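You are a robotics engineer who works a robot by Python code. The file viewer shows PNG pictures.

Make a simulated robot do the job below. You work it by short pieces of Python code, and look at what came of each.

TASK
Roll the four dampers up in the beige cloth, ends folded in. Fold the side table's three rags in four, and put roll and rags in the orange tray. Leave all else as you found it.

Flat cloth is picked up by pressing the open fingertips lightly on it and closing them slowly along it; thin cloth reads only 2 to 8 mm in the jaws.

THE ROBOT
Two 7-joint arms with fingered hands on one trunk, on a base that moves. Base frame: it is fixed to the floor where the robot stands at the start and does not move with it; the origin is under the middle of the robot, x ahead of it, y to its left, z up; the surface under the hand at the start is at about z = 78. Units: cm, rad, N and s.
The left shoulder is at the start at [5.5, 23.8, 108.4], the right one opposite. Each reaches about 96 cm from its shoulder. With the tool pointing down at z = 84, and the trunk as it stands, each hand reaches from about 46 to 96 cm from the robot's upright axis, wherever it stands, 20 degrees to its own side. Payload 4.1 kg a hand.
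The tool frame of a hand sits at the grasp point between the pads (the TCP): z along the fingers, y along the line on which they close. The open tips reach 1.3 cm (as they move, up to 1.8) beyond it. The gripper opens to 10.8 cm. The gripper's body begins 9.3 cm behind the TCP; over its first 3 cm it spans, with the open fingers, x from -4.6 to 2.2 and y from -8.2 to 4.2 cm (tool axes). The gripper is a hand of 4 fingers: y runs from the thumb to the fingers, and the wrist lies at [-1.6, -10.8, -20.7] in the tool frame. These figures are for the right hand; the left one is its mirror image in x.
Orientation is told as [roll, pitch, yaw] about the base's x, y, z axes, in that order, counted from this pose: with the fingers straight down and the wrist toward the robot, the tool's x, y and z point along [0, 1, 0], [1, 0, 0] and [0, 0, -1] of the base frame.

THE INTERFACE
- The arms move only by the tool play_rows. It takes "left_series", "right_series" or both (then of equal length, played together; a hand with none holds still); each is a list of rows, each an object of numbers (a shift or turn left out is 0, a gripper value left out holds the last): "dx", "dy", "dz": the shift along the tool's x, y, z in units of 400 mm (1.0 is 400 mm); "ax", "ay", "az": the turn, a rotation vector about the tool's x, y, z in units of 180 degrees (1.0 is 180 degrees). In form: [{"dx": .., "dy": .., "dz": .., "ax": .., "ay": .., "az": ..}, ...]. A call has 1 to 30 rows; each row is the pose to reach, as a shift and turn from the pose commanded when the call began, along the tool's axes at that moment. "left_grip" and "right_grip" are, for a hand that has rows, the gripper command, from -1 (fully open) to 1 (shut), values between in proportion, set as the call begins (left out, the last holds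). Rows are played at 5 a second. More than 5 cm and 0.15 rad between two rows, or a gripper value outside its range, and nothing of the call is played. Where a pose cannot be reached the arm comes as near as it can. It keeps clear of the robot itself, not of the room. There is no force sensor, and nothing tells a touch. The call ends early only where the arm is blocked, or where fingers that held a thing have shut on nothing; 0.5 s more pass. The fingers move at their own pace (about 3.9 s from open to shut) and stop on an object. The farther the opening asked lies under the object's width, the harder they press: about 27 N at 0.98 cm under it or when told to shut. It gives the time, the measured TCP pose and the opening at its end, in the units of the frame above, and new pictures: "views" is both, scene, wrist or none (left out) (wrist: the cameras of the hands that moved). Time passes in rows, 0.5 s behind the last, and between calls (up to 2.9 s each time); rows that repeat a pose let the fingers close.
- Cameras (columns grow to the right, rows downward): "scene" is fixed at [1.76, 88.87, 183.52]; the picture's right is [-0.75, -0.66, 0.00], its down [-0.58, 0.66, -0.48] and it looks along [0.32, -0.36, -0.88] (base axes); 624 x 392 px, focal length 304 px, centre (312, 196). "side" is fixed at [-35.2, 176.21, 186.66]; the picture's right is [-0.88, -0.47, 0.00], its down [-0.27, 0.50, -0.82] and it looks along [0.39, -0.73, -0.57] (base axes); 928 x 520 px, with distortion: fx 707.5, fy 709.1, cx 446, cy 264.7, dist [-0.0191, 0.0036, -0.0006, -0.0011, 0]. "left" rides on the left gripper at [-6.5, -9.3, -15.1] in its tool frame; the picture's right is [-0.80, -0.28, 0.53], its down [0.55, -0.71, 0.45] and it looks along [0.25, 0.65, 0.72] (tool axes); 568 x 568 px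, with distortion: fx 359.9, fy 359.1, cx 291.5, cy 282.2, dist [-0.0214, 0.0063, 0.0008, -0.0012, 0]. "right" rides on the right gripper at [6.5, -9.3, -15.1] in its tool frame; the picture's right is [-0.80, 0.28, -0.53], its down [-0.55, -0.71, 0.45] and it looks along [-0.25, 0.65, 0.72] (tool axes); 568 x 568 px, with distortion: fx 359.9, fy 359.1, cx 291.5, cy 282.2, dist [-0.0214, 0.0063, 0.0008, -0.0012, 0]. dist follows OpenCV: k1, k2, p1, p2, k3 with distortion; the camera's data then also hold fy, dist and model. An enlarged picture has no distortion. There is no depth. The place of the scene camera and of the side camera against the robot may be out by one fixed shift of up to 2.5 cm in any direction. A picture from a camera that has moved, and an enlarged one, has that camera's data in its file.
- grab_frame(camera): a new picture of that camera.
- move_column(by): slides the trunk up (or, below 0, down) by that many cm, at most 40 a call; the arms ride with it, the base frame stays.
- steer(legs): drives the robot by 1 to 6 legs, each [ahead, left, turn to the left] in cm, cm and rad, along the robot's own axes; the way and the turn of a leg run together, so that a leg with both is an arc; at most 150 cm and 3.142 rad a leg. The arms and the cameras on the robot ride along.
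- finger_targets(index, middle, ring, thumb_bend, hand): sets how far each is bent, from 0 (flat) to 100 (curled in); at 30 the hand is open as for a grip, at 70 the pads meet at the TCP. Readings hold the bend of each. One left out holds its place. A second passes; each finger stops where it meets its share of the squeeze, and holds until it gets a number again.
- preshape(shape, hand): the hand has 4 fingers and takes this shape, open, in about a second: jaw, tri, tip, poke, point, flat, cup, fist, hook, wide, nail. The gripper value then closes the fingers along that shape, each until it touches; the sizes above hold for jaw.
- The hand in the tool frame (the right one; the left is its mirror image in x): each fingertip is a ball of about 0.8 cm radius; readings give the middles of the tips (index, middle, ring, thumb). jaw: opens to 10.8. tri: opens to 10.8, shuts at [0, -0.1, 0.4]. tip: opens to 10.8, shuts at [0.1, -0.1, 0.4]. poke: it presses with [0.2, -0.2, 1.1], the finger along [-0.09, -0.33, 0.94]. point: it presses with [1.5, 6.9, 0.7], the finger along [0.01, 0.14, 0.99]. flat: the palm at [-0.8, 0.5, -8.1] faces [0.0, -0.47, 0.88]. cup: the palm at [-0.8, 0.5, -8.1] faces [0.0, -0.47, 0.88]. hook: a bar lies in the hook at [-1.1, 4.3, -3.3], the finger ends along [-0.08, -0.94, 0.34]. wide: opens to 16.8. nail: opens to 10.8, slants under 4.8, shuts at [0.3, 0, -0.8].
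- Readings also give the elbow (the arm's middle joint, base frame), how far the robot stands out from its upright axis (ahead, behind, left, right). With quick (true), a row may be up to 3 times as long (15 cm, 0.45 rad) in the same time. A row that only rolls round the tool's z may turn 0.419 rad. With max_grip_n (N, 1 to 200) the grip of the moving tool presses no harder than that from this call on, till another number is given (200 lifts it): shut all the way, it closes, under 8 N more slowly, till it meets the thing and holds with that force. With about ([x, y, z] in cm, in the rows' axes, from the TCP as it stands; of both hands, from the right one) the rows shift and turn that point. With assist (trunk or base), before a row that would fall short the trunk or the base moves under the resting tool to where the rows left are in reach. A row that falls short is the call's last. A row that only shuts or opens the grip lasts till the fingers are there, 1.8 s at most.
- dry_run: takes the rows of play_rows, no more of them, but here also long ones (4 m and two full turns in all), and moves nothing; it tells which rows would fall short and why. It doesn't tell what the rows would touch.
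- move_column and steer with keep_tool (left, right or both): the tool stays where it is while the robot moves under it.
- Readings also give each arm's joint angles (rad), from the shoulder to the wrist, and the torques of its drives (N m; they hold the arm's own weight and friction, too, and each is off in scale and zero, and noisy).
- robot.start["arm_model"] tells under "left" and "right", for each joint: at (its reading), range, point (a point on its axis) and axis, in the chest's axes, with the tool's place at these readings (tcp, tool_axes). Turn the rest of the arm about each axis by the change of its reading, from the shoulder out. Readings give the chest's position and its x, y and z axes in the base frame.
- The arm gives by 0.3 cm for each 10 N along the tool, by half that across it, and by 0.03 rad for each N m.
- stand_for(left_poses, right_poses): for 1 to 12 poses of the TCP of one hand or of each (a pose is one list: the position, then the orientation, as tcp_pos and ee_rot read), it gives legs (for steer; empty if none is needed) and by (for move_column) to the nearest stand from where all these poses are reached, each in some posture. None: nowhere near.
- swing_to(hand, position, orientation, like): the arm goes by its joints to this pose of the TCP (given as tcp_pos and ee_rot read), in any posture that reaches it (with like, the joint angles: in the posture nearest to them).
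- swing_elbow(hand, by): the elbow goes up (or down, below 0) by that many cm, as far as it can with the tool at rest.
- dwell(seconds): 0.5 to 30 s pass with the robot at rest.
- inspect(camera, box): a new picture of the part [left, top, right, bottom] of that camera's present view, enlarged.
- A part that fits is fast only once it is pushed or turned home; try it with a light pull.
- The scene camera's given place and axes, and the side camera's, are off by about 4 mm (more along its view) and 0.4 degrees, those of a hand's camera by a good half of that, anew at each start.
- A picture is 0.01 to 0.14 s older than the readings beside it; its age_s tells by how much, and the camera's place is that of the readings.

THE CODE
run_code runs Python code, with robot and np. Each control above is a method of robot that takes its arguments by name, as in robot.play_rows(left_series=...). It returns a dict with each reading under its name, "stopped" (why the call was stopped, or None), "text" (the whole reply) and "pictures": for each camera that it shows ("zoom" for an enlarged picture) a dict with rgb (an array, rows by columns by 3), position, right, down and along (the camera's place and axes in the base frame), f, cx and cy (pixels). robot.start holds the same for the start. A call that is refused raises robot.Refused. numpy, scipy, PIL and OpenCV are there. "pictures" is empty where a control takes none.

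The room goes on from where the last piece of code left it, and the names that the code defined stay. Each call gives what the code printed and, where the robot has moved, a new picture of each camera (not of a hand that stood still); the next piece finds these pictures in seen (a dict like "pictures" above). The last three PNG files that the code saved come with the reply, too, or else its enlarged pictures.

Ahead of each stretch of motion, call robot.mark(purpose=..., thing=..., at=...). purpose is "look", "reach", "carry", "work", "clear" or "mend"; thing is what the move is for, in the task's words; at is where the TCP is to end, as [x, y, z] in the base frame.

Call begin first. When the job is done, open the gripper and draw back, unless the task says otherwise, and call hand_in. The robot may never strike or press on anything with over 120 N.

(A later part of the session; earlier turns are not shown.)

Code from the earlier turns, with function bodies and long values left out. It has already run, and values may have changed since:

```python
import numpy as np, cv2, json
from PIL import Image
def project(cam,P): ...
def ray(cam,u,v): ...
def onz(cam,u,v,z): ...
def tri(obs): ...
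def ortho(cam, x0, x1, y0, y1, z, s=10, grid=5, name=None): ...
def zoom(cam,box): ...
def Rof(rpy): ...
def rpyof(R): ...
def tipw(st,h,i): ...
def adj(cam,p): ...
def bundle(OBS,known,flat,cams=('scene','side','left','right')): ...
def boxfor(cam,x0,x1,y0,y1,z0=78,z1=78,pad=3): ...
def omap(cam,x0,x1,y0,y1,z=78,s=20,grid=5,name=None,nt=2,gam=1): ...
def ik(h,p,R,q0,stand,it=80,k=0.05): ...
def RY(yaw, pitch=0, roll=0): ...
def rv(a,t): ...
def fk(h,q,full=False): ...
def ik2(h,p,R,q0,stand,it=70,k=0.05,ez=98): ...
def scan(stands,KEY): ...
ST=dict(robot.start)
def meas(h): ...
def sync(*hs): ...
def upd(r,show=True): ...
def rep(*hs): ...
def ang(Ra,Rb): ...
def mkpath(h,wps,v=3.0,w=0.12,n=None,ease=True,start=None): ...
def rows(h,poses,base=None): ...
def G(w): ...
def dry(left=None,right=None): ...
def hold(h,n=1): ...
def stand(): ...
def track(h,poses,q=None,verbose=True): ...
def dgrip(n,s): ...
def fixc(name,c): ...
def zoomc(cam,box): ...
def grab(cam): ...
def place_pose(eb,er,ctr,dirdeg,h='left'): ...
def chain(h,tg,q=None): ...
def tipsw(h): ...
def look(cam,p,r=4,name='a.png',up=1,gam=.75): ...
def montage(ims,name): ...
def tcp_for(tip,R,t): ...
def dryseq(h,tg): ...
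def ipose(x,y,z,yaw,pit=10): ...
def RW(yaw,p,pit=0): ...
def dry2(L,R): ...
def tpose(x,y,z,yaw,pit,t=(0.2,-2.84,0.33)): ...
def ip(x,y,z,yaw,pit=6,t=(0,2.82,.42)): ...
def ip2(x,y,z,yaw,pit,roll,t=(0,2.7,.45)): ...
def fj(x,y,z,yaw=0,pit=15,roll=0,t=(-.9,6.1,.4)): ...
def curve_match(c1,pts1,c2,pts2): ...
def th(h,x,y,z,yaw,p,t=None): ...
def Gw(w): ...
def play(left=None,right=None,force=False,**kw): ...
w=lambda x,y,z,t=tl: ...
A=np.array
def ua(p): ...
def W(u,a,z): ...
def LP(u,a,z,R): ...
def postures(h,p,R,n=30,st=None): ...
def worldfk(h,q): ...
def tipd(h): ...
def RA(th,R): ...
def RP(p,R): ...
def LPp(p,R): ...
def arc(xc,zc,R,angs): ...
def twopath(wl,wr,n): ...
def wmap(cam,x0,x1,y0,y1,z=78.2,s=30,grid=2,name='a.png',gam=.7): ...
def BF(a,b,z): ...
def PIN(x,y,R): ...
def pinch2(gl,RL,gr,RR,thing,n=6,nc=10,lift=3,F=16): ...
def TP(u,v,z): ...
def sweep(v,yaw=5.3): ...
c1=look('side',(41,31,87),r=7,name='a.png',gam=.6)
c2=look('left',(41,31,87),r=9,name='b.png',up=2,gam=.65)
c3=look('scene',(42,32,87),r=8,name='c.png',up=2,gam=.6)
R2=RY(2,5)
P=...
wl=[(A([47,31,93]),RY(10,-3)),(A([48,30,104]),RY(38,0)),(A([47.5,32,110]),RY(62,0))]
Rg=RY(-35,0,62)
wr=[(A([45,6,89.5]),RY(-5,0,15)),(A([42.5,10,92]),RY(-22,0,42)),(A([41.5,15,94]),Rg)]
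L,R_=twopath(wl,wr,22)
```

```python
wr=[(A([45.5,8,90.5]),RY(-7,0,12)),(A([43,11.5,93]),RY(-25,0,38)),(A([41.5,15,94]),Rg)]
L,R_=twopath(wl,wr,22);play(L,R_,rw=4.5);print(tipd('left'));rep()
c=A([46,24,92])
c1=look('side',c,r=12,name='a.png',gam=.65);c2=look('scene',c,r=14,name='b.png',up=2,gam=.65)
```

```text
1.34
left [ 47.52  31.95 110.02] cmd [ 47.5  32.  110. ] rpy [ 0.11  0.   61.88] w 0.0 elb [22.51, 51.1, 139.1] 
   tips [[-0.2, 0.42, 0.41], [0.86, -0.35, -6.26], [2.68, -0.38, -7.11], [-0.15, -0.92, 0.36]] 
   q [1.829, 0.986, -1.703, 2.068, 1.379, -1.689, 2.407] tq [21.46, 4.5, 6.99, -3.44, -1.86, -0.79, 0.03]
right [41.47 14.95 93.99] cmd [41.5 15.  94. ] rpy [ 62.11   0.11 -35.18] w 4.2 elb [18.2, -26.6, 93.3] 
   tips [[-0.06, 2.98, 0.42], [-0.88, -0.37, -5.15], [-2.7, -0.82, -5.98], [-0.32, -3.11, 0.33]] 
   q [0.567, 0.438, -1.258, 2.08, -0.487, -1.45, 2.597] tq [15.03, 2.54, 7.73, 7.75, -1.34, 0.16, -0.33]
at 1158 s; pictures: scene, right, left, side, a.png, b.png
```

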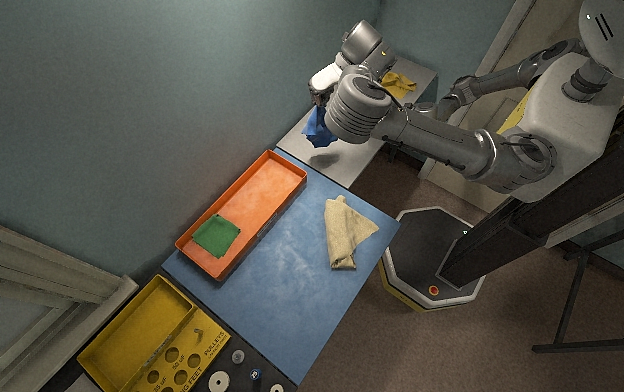

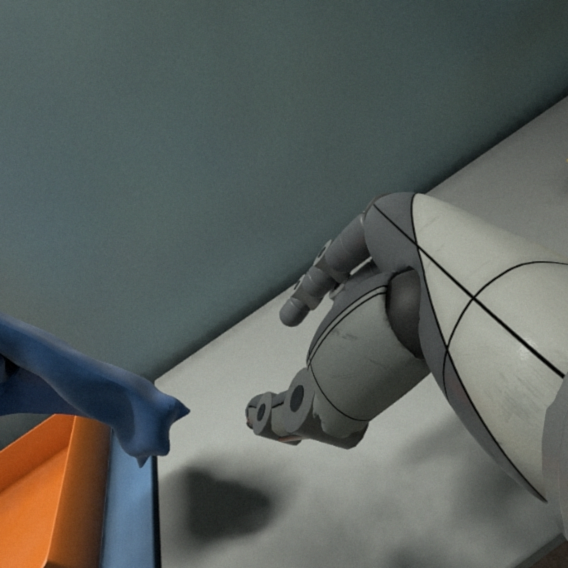

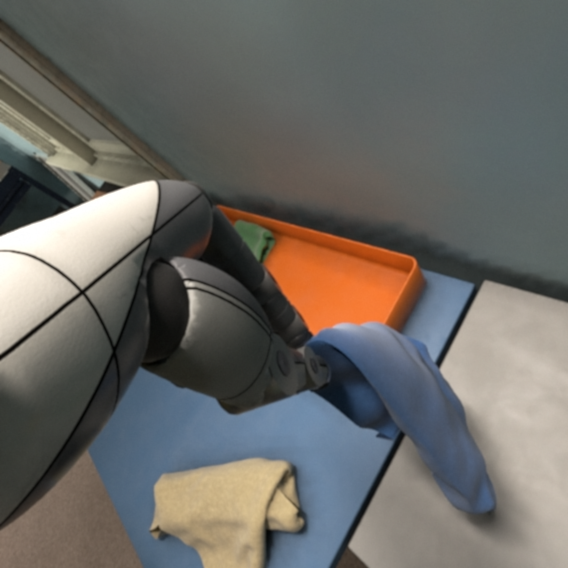

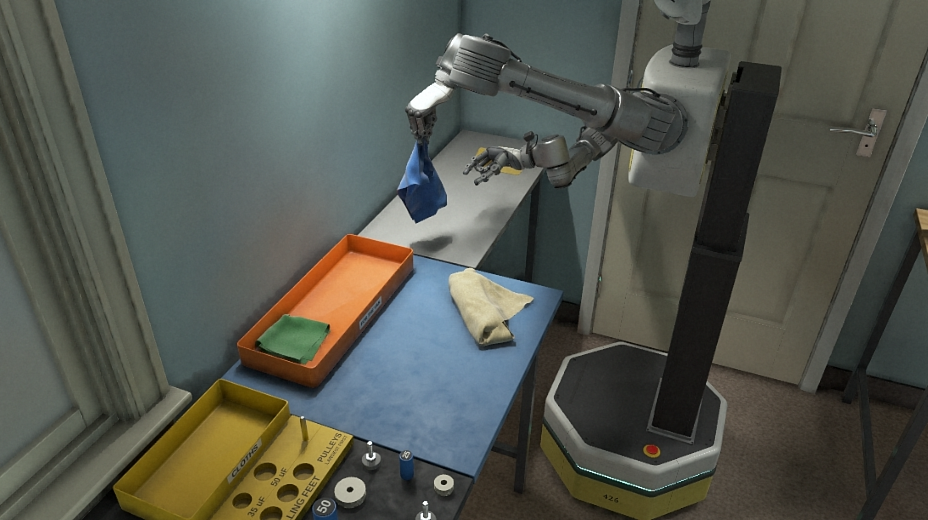

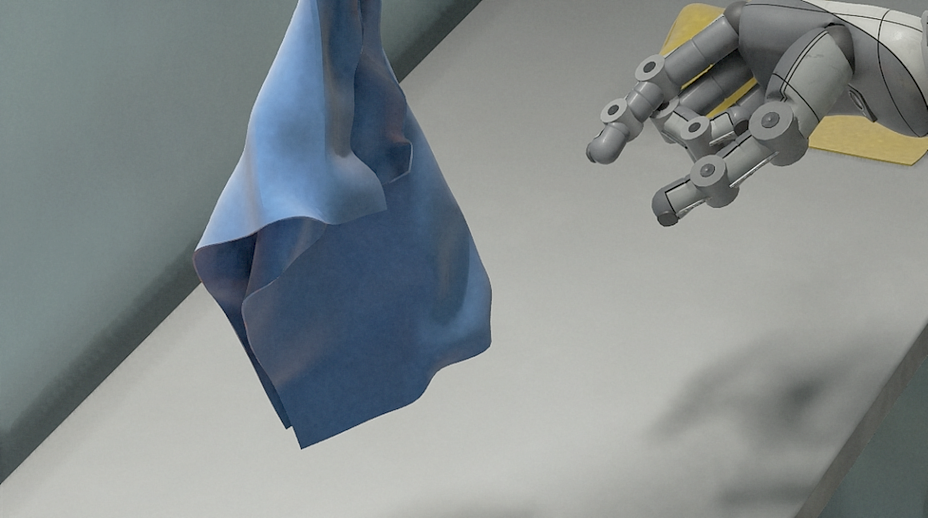

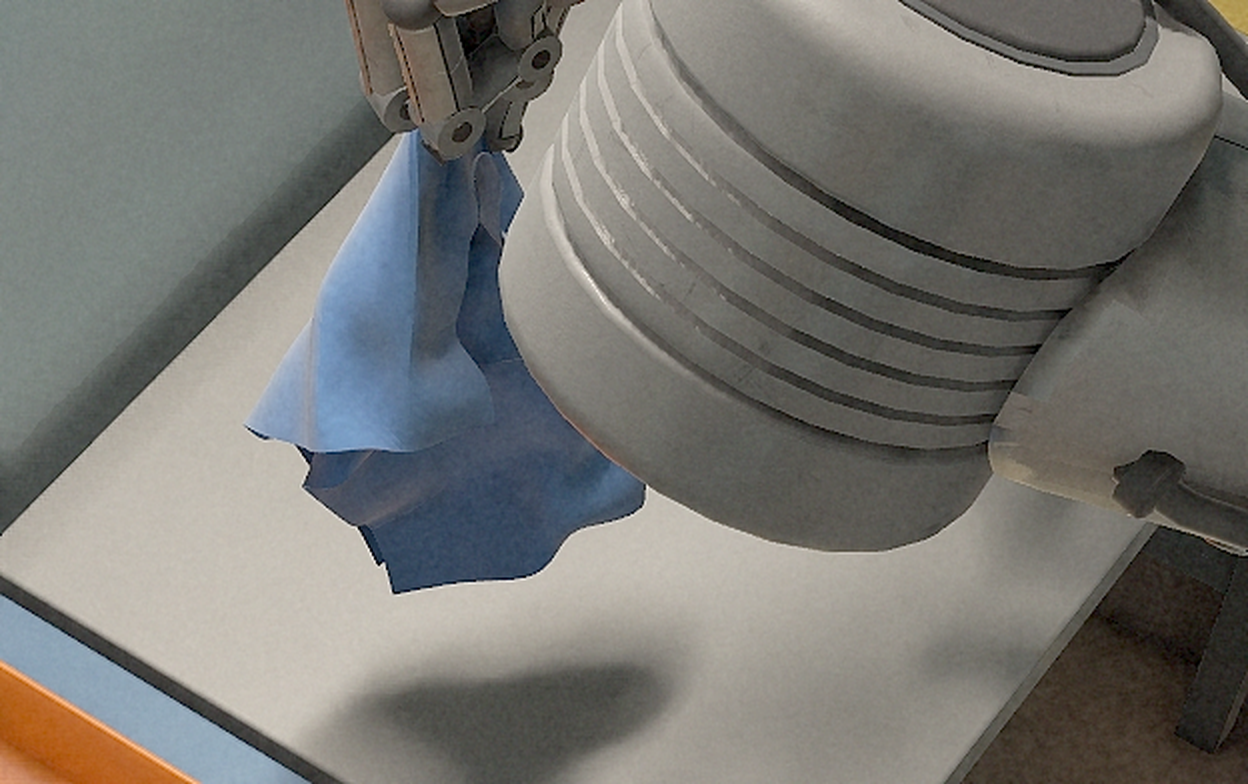

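```python
cr=look('right',(45,24,91),r=4.5,name='a.png',up=2,gam=.55)
cl=look('left',(45,24,91),r=5,name='b.png',up=2,gam=.6)
c1=look('side',(45,25,90),r=5,name='c.png',gam=.55)
```

```text
at 1159 s; pictures: a.png, b.png, c.png
```

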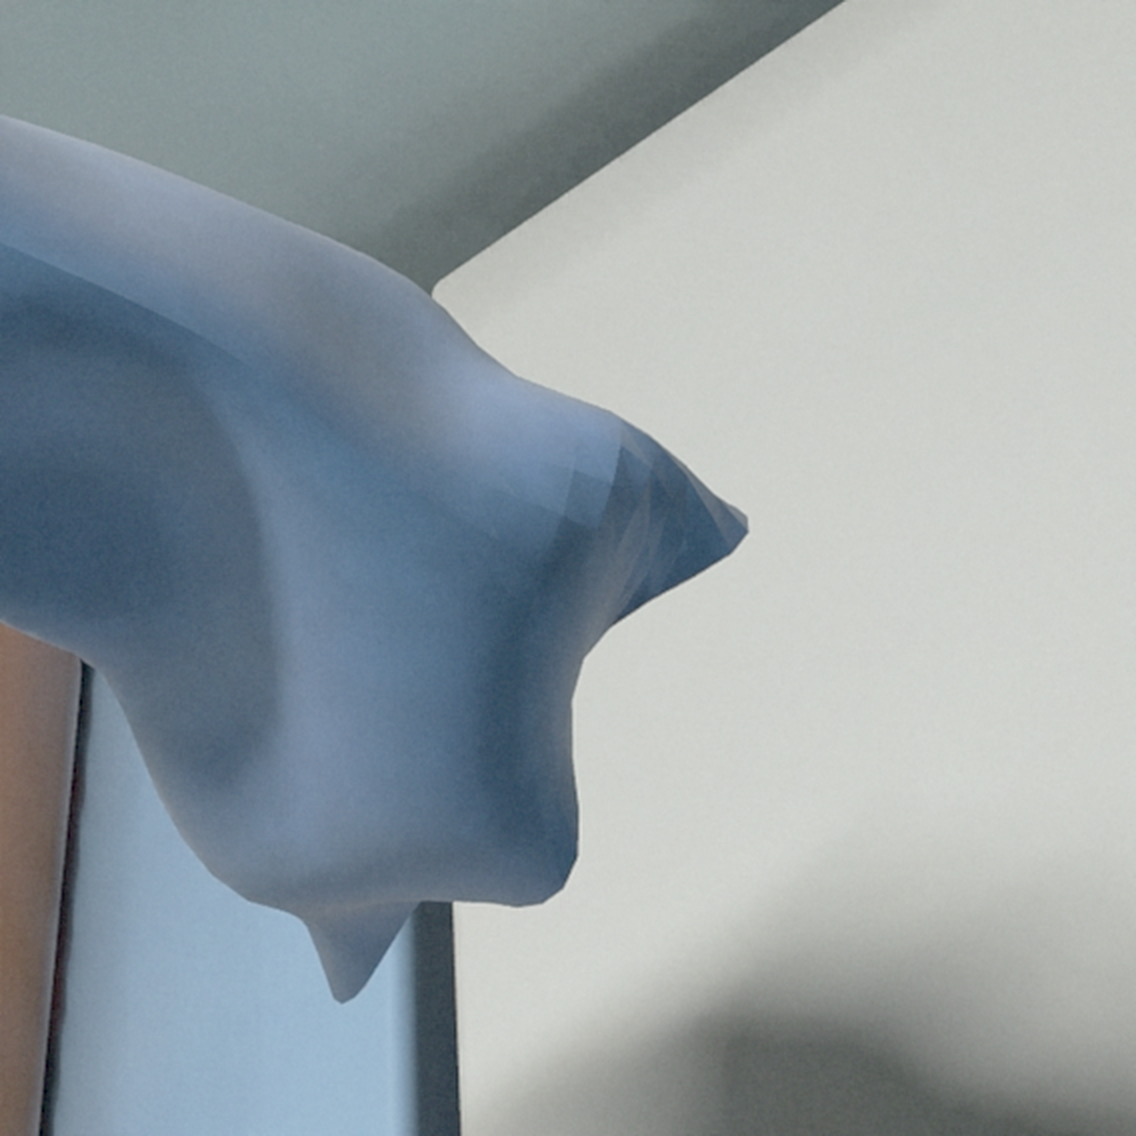

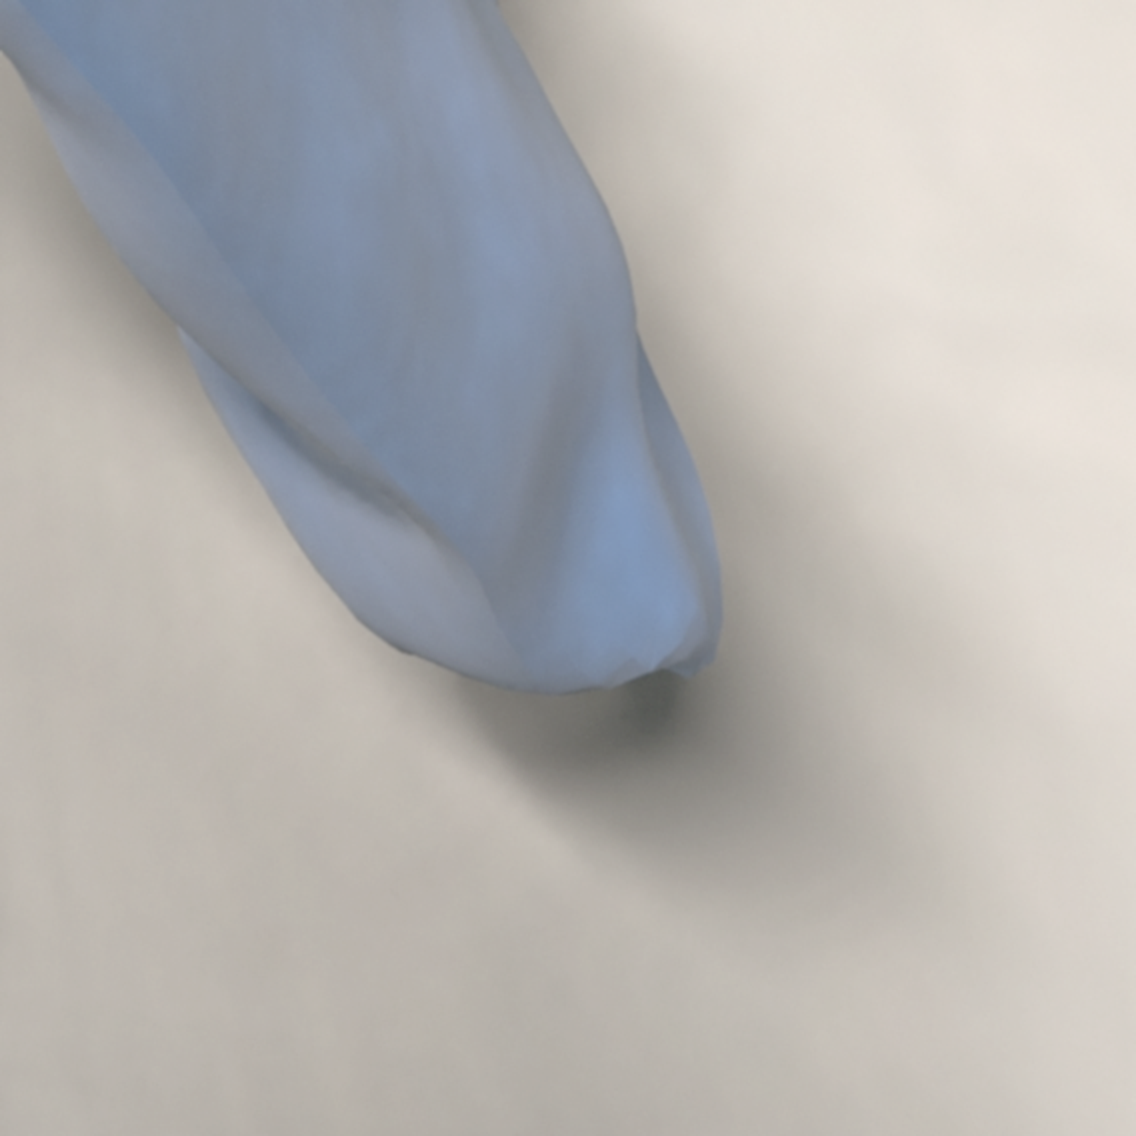

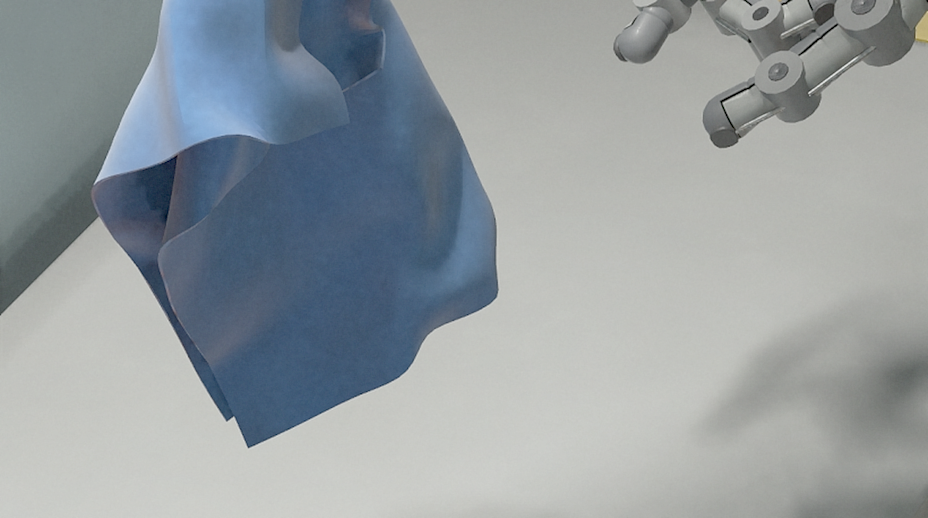

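```python
tip=tri([(cr,747/2,527/2),(cl,700/2,675/2)]);print('tip',tip)
r2=tri([(cr,565/2,885/2),(c1,496,295)]);print('ridge2',r2)
cA=tri([(cr,343/2,1002/2),(c1,248,447)]);print('A',cA)
print('bump',tri([(cr,620/2,420/2),(cl,690/2,600/2)]))
print('tube',tri([(cr,400/2,340/2),(cl,560/2,330/2)]))
c2=look('scene',A([46,24,92]),r=14,name=None);cs=look('side',A([46,24,92]),r=12,name=None)
print('A',tri([(cs,301,448),(c2,394/2,593/2)]),'B',tri([(cs,287,428),(c2,379/2,565/2)]),'r2',tri([(cs,490,345),(c2,643/2,508/2)]))
```

```text
tip (array([45.28, 23.02, 90.11]), array([0.04, 0.04]))
ridge2 (array([43.63, 25.32, 89.38]), array([0., 0.]))
A (array([49.06, 32.17, 84.73]), array([0.72, 0.72]))
bump (array([45.84, 23.3 , 91.35]), array([0.01, 0.01]))
tube (array([47.14, 24.92, 92.24]), array([0.07, 0.07]))
A (array([50.36, 31.96, 84.82]), array([0.16, 0.16])) B (array([51.22, 31.79, 85.57]), array([0.13, 0.13])) r2 (array([44.02, 25.43, 88.81]), array([0.04, 0.04]))
at 1159 s; pictures: 2298_zoom.png, 2299_zoom.png
```

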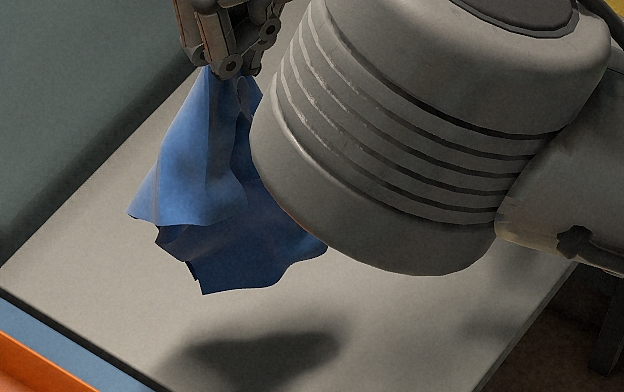

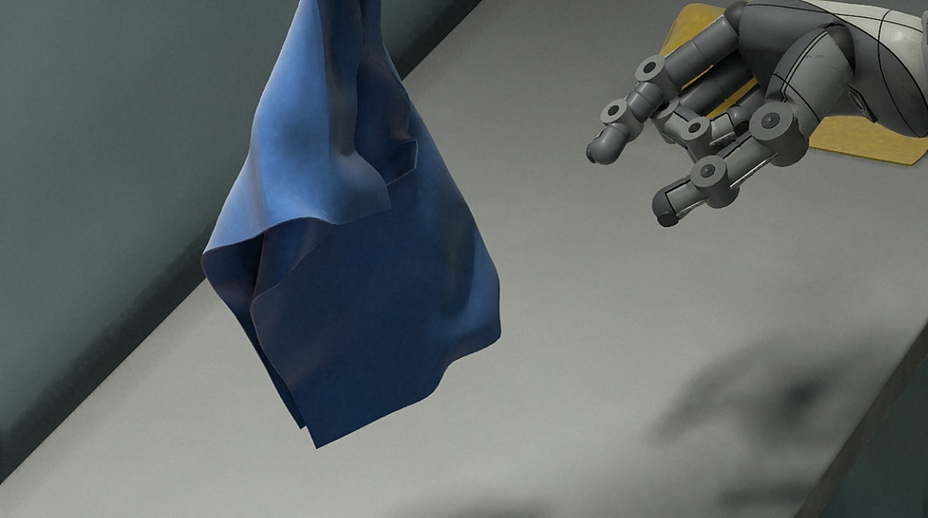

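```python
cr=look('right',(45,24,91),r=4.5,name=None,gam=.55);cl=look('left',(45,24,91),r=5,name=None,gam=.6);c1=look('side',(45,25,90),r=5,name='c.png',gam=.55)
cr2=look('right',(45,24,91),r=4.5,name=None,gam=.55)
im=Image.new('RGB',(1704,568));im.paste(cr['im'],(0,0));im.paste(cl['im'],(568,0));im.paste(cr2['im'],(1136,0));im.save('a.png')
```

```text
at 1159 s; pictures: c.png, a.png
```

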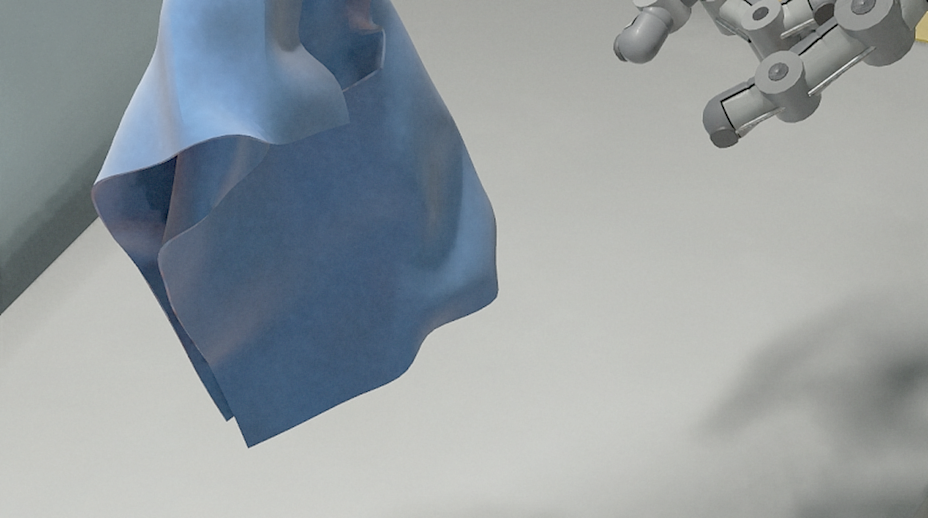

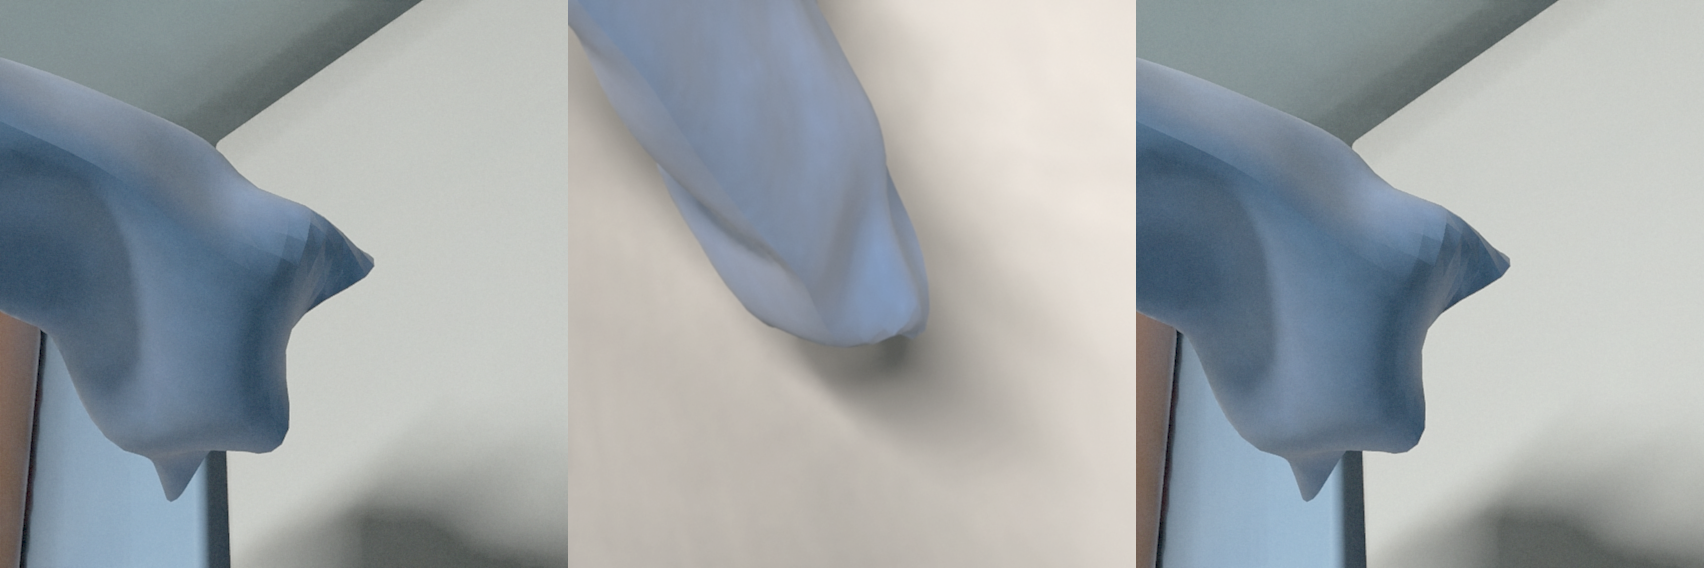

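```python
Rg=RY(-12,0,64);gr=A([45.5,24.15,91.3]);zt=Rg[:,2]
robot.mark(purpose='reach',thing="free end of the blue rag's fold",at=list(gr))
play(None,mkpath('right',[(gr-4*zt,Rg),(gr,Rg)],v=1.2));print(tipsw('right'),ST['right_elbow'])
look('right',gr,r=5,name='a.png',up=1,gam=.6);look('left',gr,r=6,name='b.png',up=1,gam=.6);look('side',gr,r=6,name='c.png',gam=.6)
```

```text
[array([48.45, 23.88, 91.05]), array([42.45, 24.94, 90.86])] [22.8, -25.2, 96.8]
at 1161 s; pictures: scene, right, side, a.png, b.png, c.png
```

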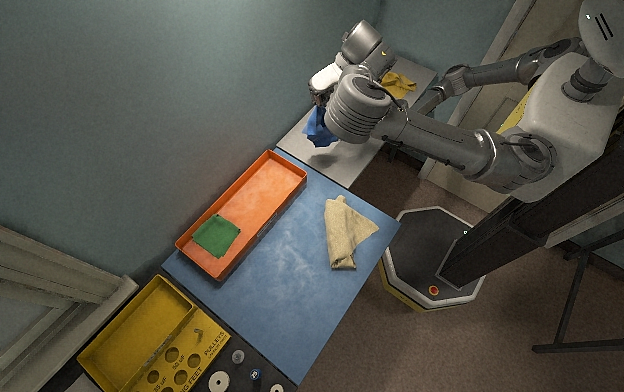

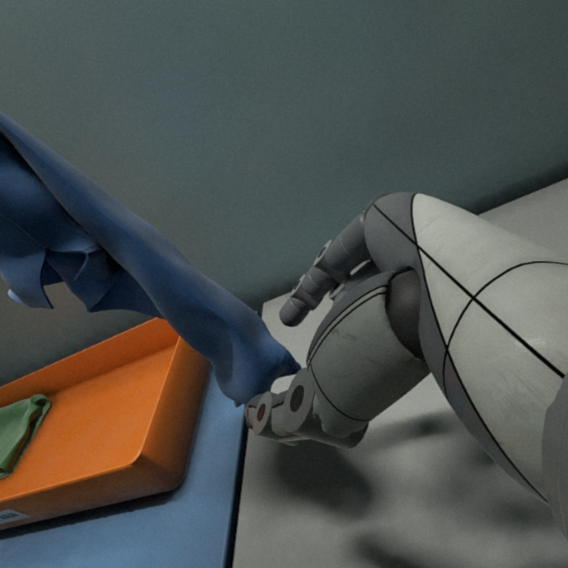

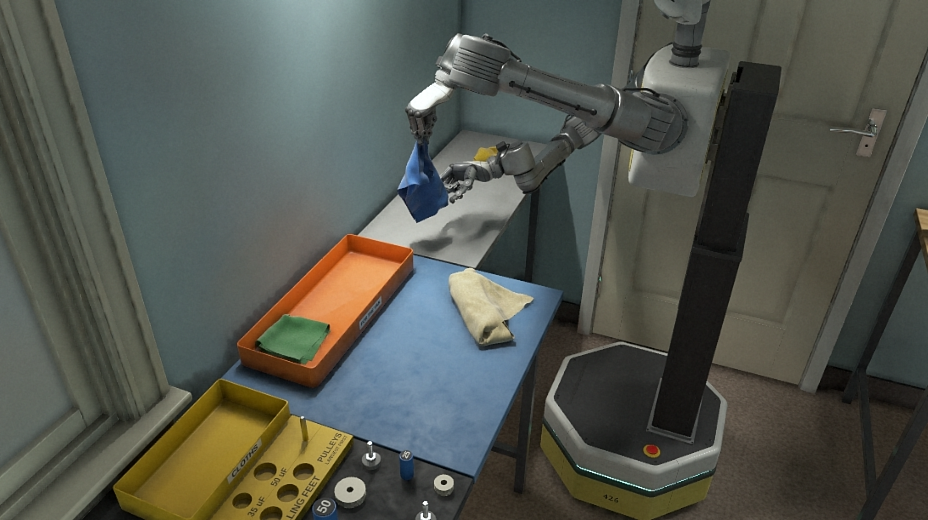

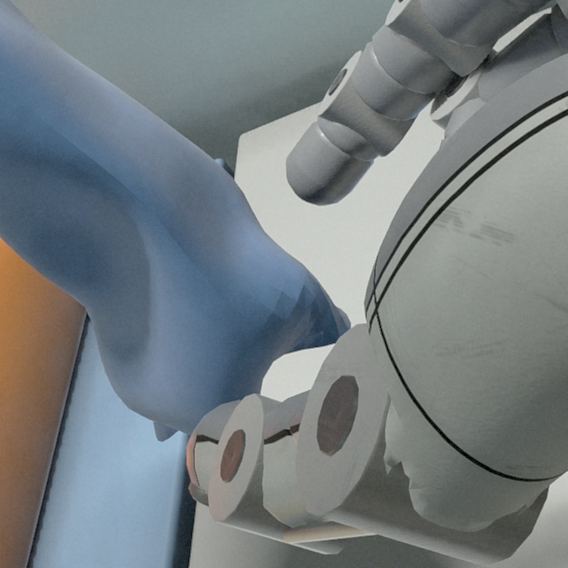

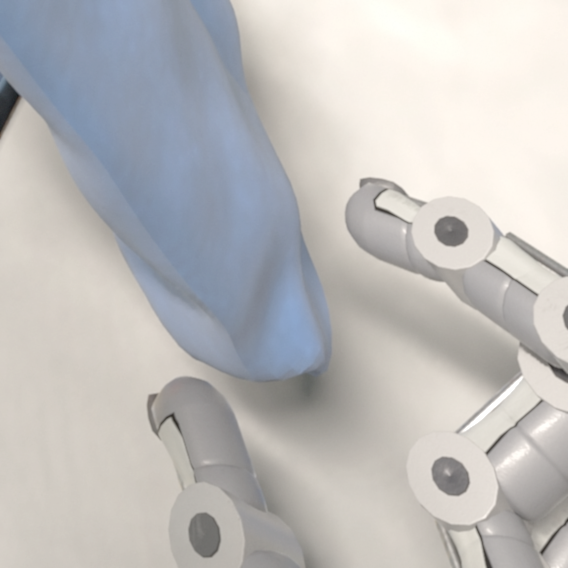

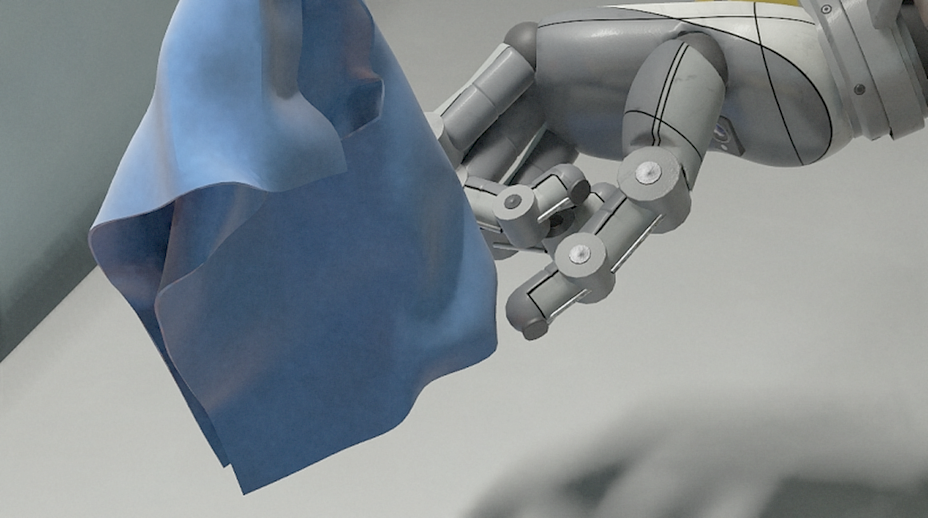

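```python
gr=gr+0.6*zt+[0.1,0,0]
play(None,mkpath('right',[(gr,Rg)],n=3)+[(gr,Rg)]*9,right_grip=1,max_grip_n=7);print(tipd('right'))
play(None,hold('right',2),right_grip=1,max_grip_n=14);print(tipd('right'),tipd('left'))
look('right',gr,r=5,name='a.png',up=1,gam=.6);look('left',gr,r=6,name='b.png',up=1,gam=.6)
```

```text
1.63
1.63 1.34
at 1165 s; pictures: scene, right, side, a.png, b.png
```

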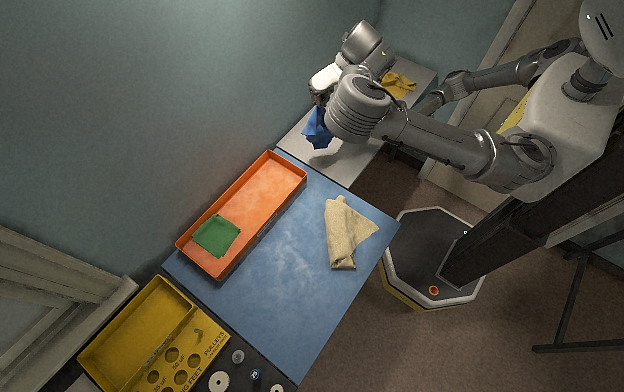

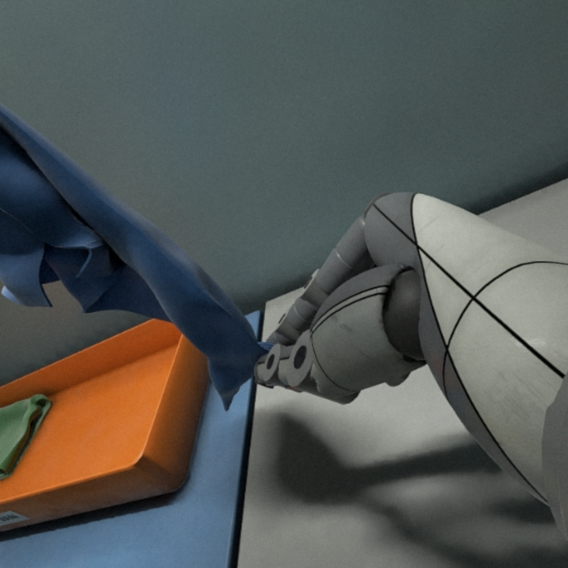

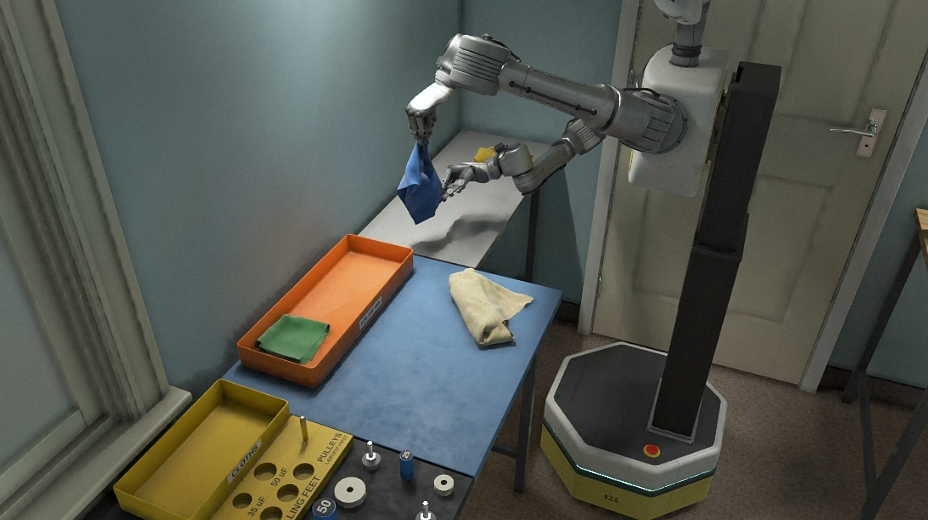

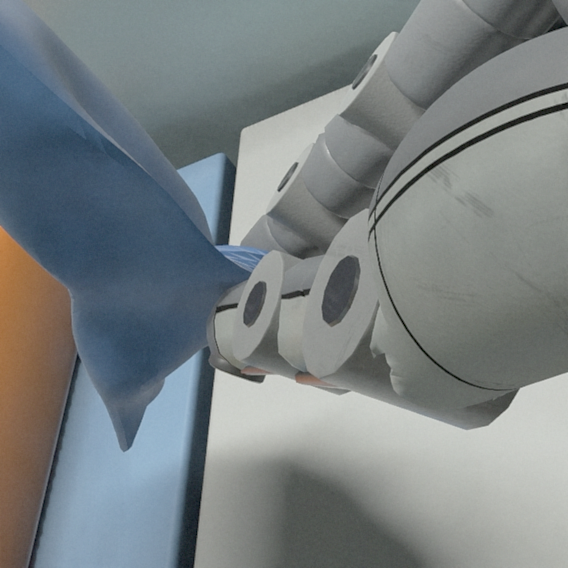

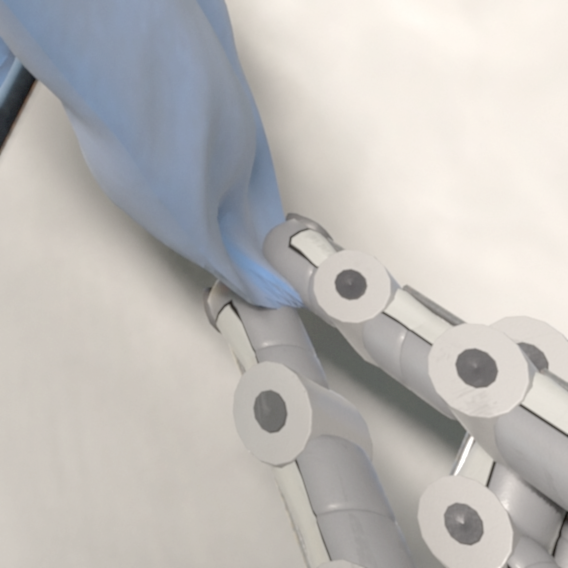

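```python
def hpts(h,p,R):
    s=-1 if h=='left' else 1
    return A([p+R@A([s*a,b,c]) for a,b,c in [(6.5,-9.3,-15.1),(-1.6,-10.8,-20.7),(-1.3,-1,-11),(0,0,0)]])
def clear(L,R_):
    rad=A([2.5,6,4.5,1.5]);m=[]
    for (pl,Rl),(pr,Rr) in zip(L,R_):
        a,b=hpts('left',pl,Rl),hpts('right',pr,Rr)
        m.append((np.linalg.norm(a[:,None]-b[None],axis=2)-rad[:,None]-rad[None]).min())
    return round(min(m),1),int(np.argmin(m))
wl=[];wr=[]
for mid,th,d,yl,yr,ro in [((48,26.5,100),50,20.5,35,-8,45),((50.5,24,98.5),25,21.2,10,-2,22),((53,22,96),0,21.8,2,2,0)]:
    u=A([-0.03,np.cos(np.radians(th)),np.sin(np.radians(th))])*d/2
    wl.append((A(mid)+u,RY(yl,-5*(th==0))));wr.append((A(mid)-u,RY(yr,-5*(th==0),ro)))
L,R_=twopath(wl,wr,20);print(clear(L,R_))
robot.mark(purpose='work',thing="blue rag (first fold: hang it level)",at=list(wl[-1][0]))
play(L,R_);print(tipd('left'),tipd('right'),ST['right_elbow'])
look('side',(53,24,88),r=12,name='a.png',gam=.6);look('scene',(53,22,88),r=16,name='b.png',up=2)
```

```text
(np.float64(3.8), 19)
1.34 1.68 [34.4, -24.3, 121.2]
at 1170 s; pictures: scene, right, left, side, a.png, b.png
```

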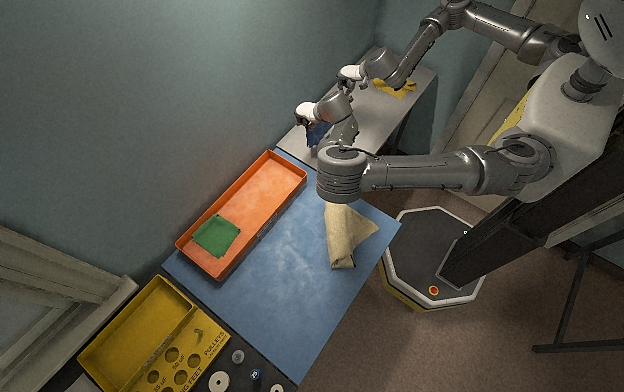

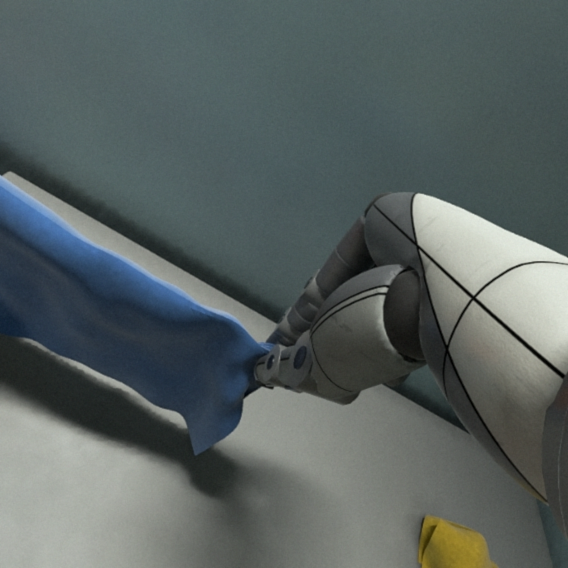

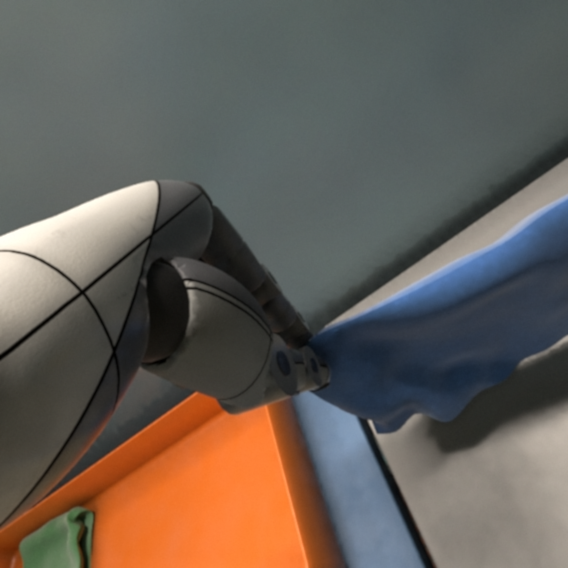

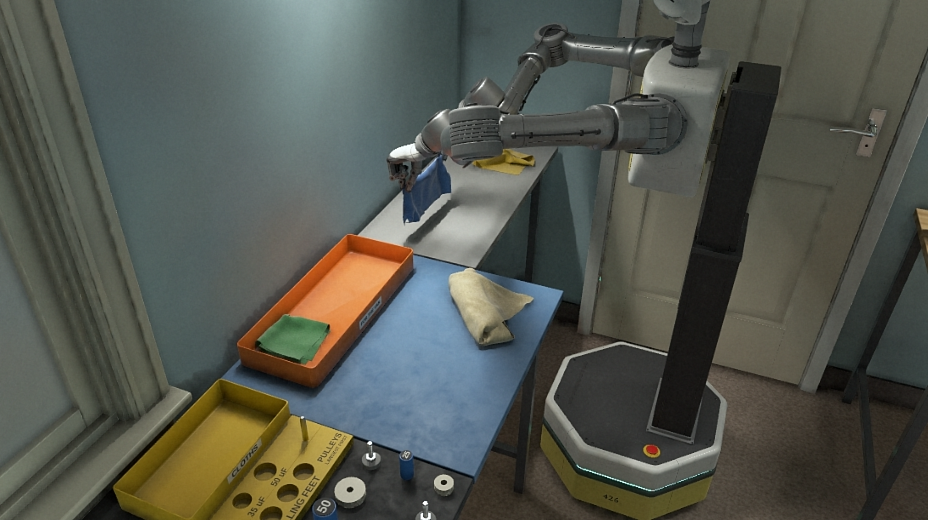

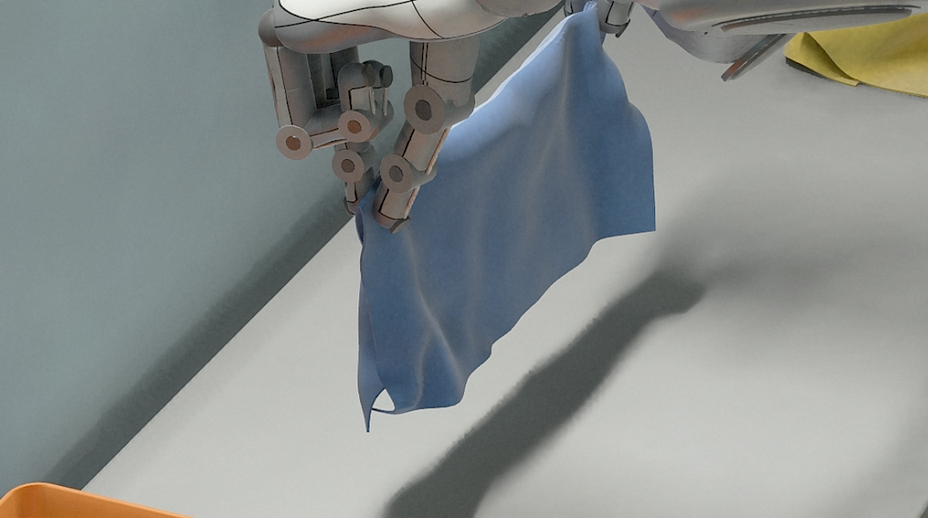

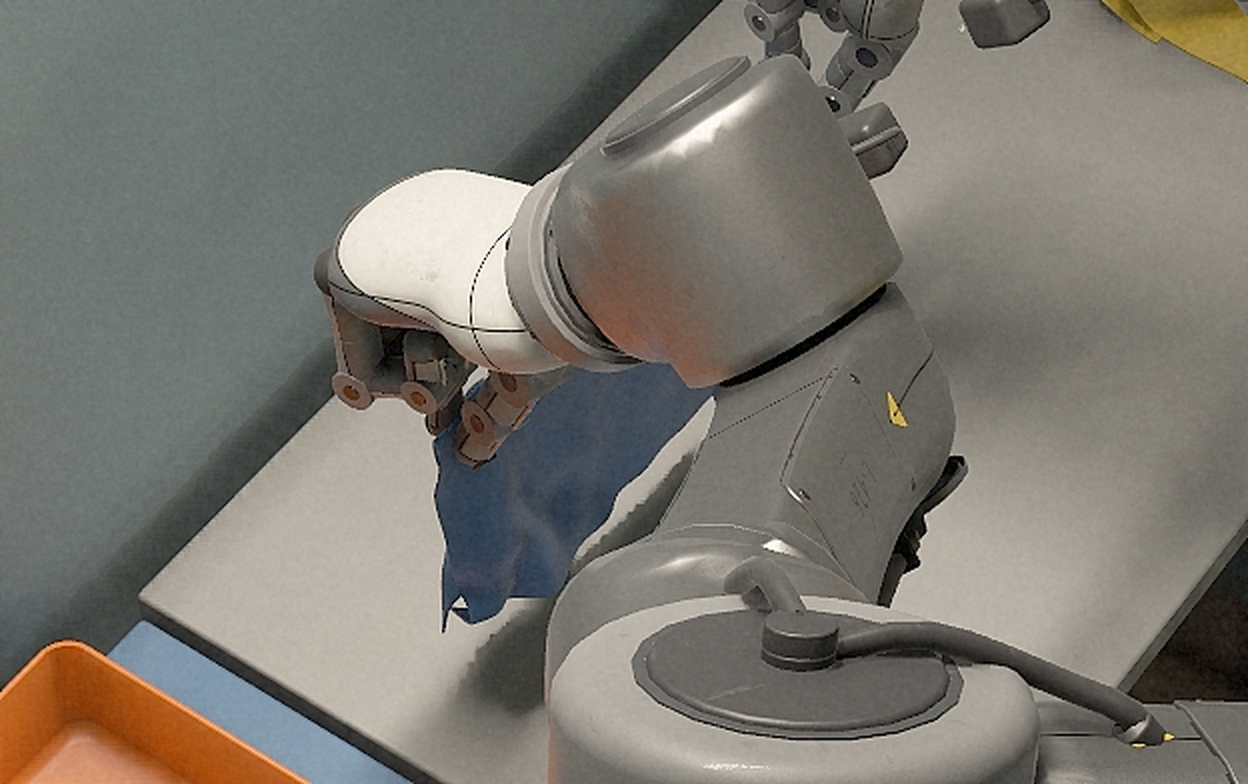

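```python
c1=look('side',(53,24,88),r=12,name=None);c2=look('scene',(53,22,88),r=16,name=None)
cr=look('right',(52,13,86),r=7,name='a.png',up=2,gam=.55);crf=grab('right')
print('F left',tri([(c1,368,432),(c2,443/2,631/2)]),'N left',tri([(c1,372,408),(c2,453/2,608/2)]),'N right',tri([(c1,655,230),(crf,195,454)]))
print(tipsw('left'),tipsw('right'))
```

```text
F left (array([52.64, 33.88, 84.36]), array([0.01, 0.01])) N left (array([52.7 , 33.28, 85.26]), array([0.05, 0.05])) N right (array([50.91,  9.81, 83.57]), array([0.13, 0.13]))
[array([53.15, 32.69, 95.61]), array([51.81, 32.69, 95.54])] [array([54.07, 11.34, 95.54]), array([52.41, 11.32, 95.29])]
at 1170 s; pictures: a.png
```

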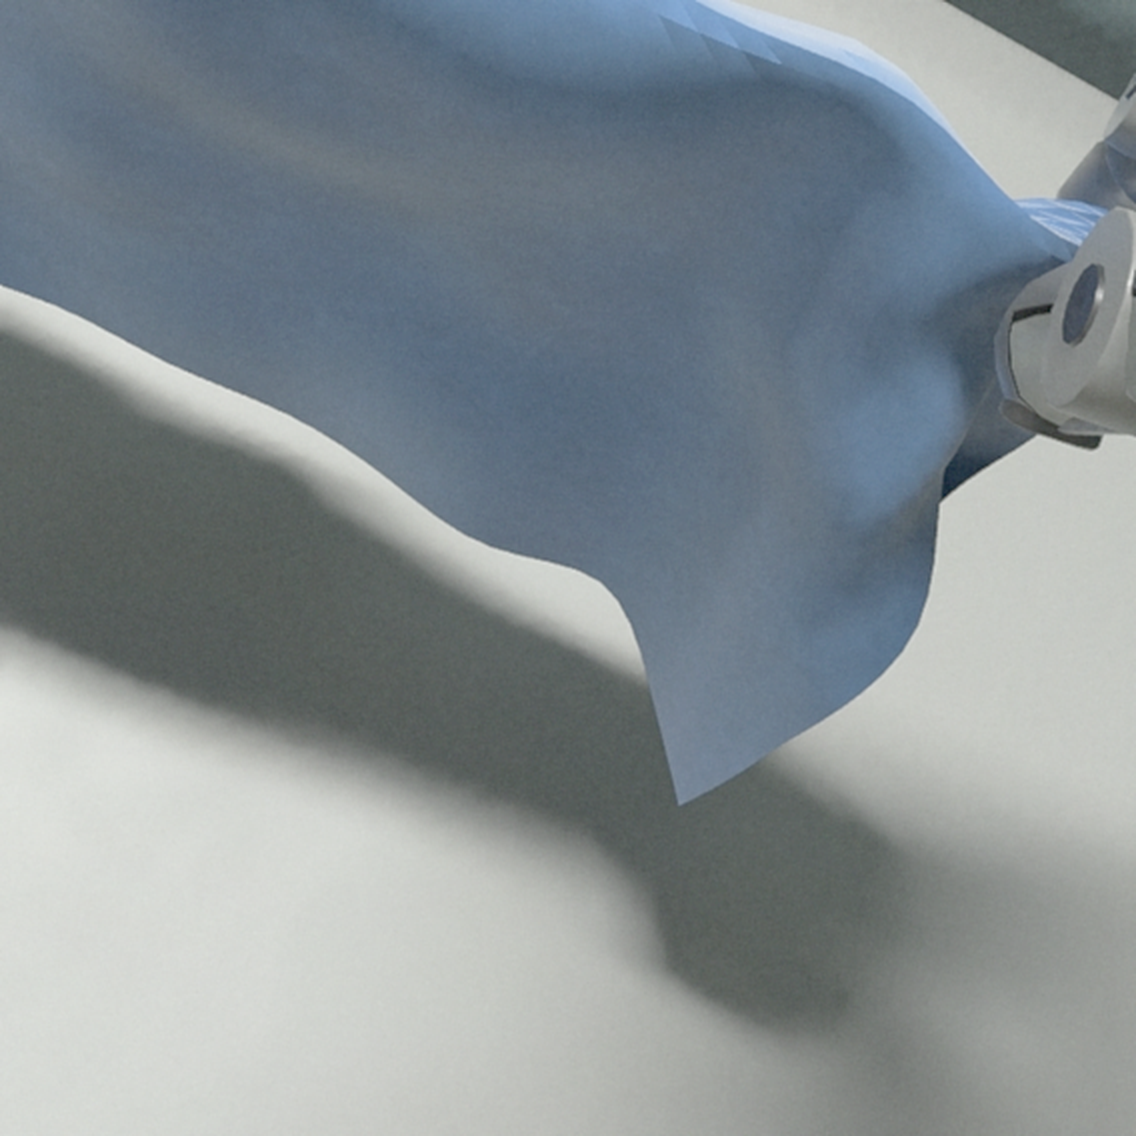

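```python
robot.mark(purpose='work',thing="blue rag (first fold: lay it down doubled)",at=[39.5,32.5,80.7])
pts=[(54.5,92.5,0,-18),(53,90.6,0,-22),(50,88.3,-.1,-25),(46,85,-.2,-27),(42,82,-.3,-27),(39.3,80.7,-.4,-27)]
wl=[(A([x-.4,32.95+dy,z]),RY(2,p)) for x,z,dy,p in pts];wr=[(A([x+.4,10.95+dy,z]),RY(2,p)) for x,z,dy,p in pts]
L,R_=twopath(wl,wr,22);play(L,R_)
print(tipd('left'),tipd('right'))
wmap('right',34,60,2,36,s=22,name='b.png')
a=omap('scene',34,58,2,40,78.3,s=26,grid=2,name='c.png',nt=2,gam=.8)
a=omap('side',34,60,6,40,78.2,s=26,grid=2,name='a.png',nt=2,gam=.8)
```

```text
1.34 1.51
at 1175 s; pictures: scene, right, left, side, b.png, c.png, a.png
```

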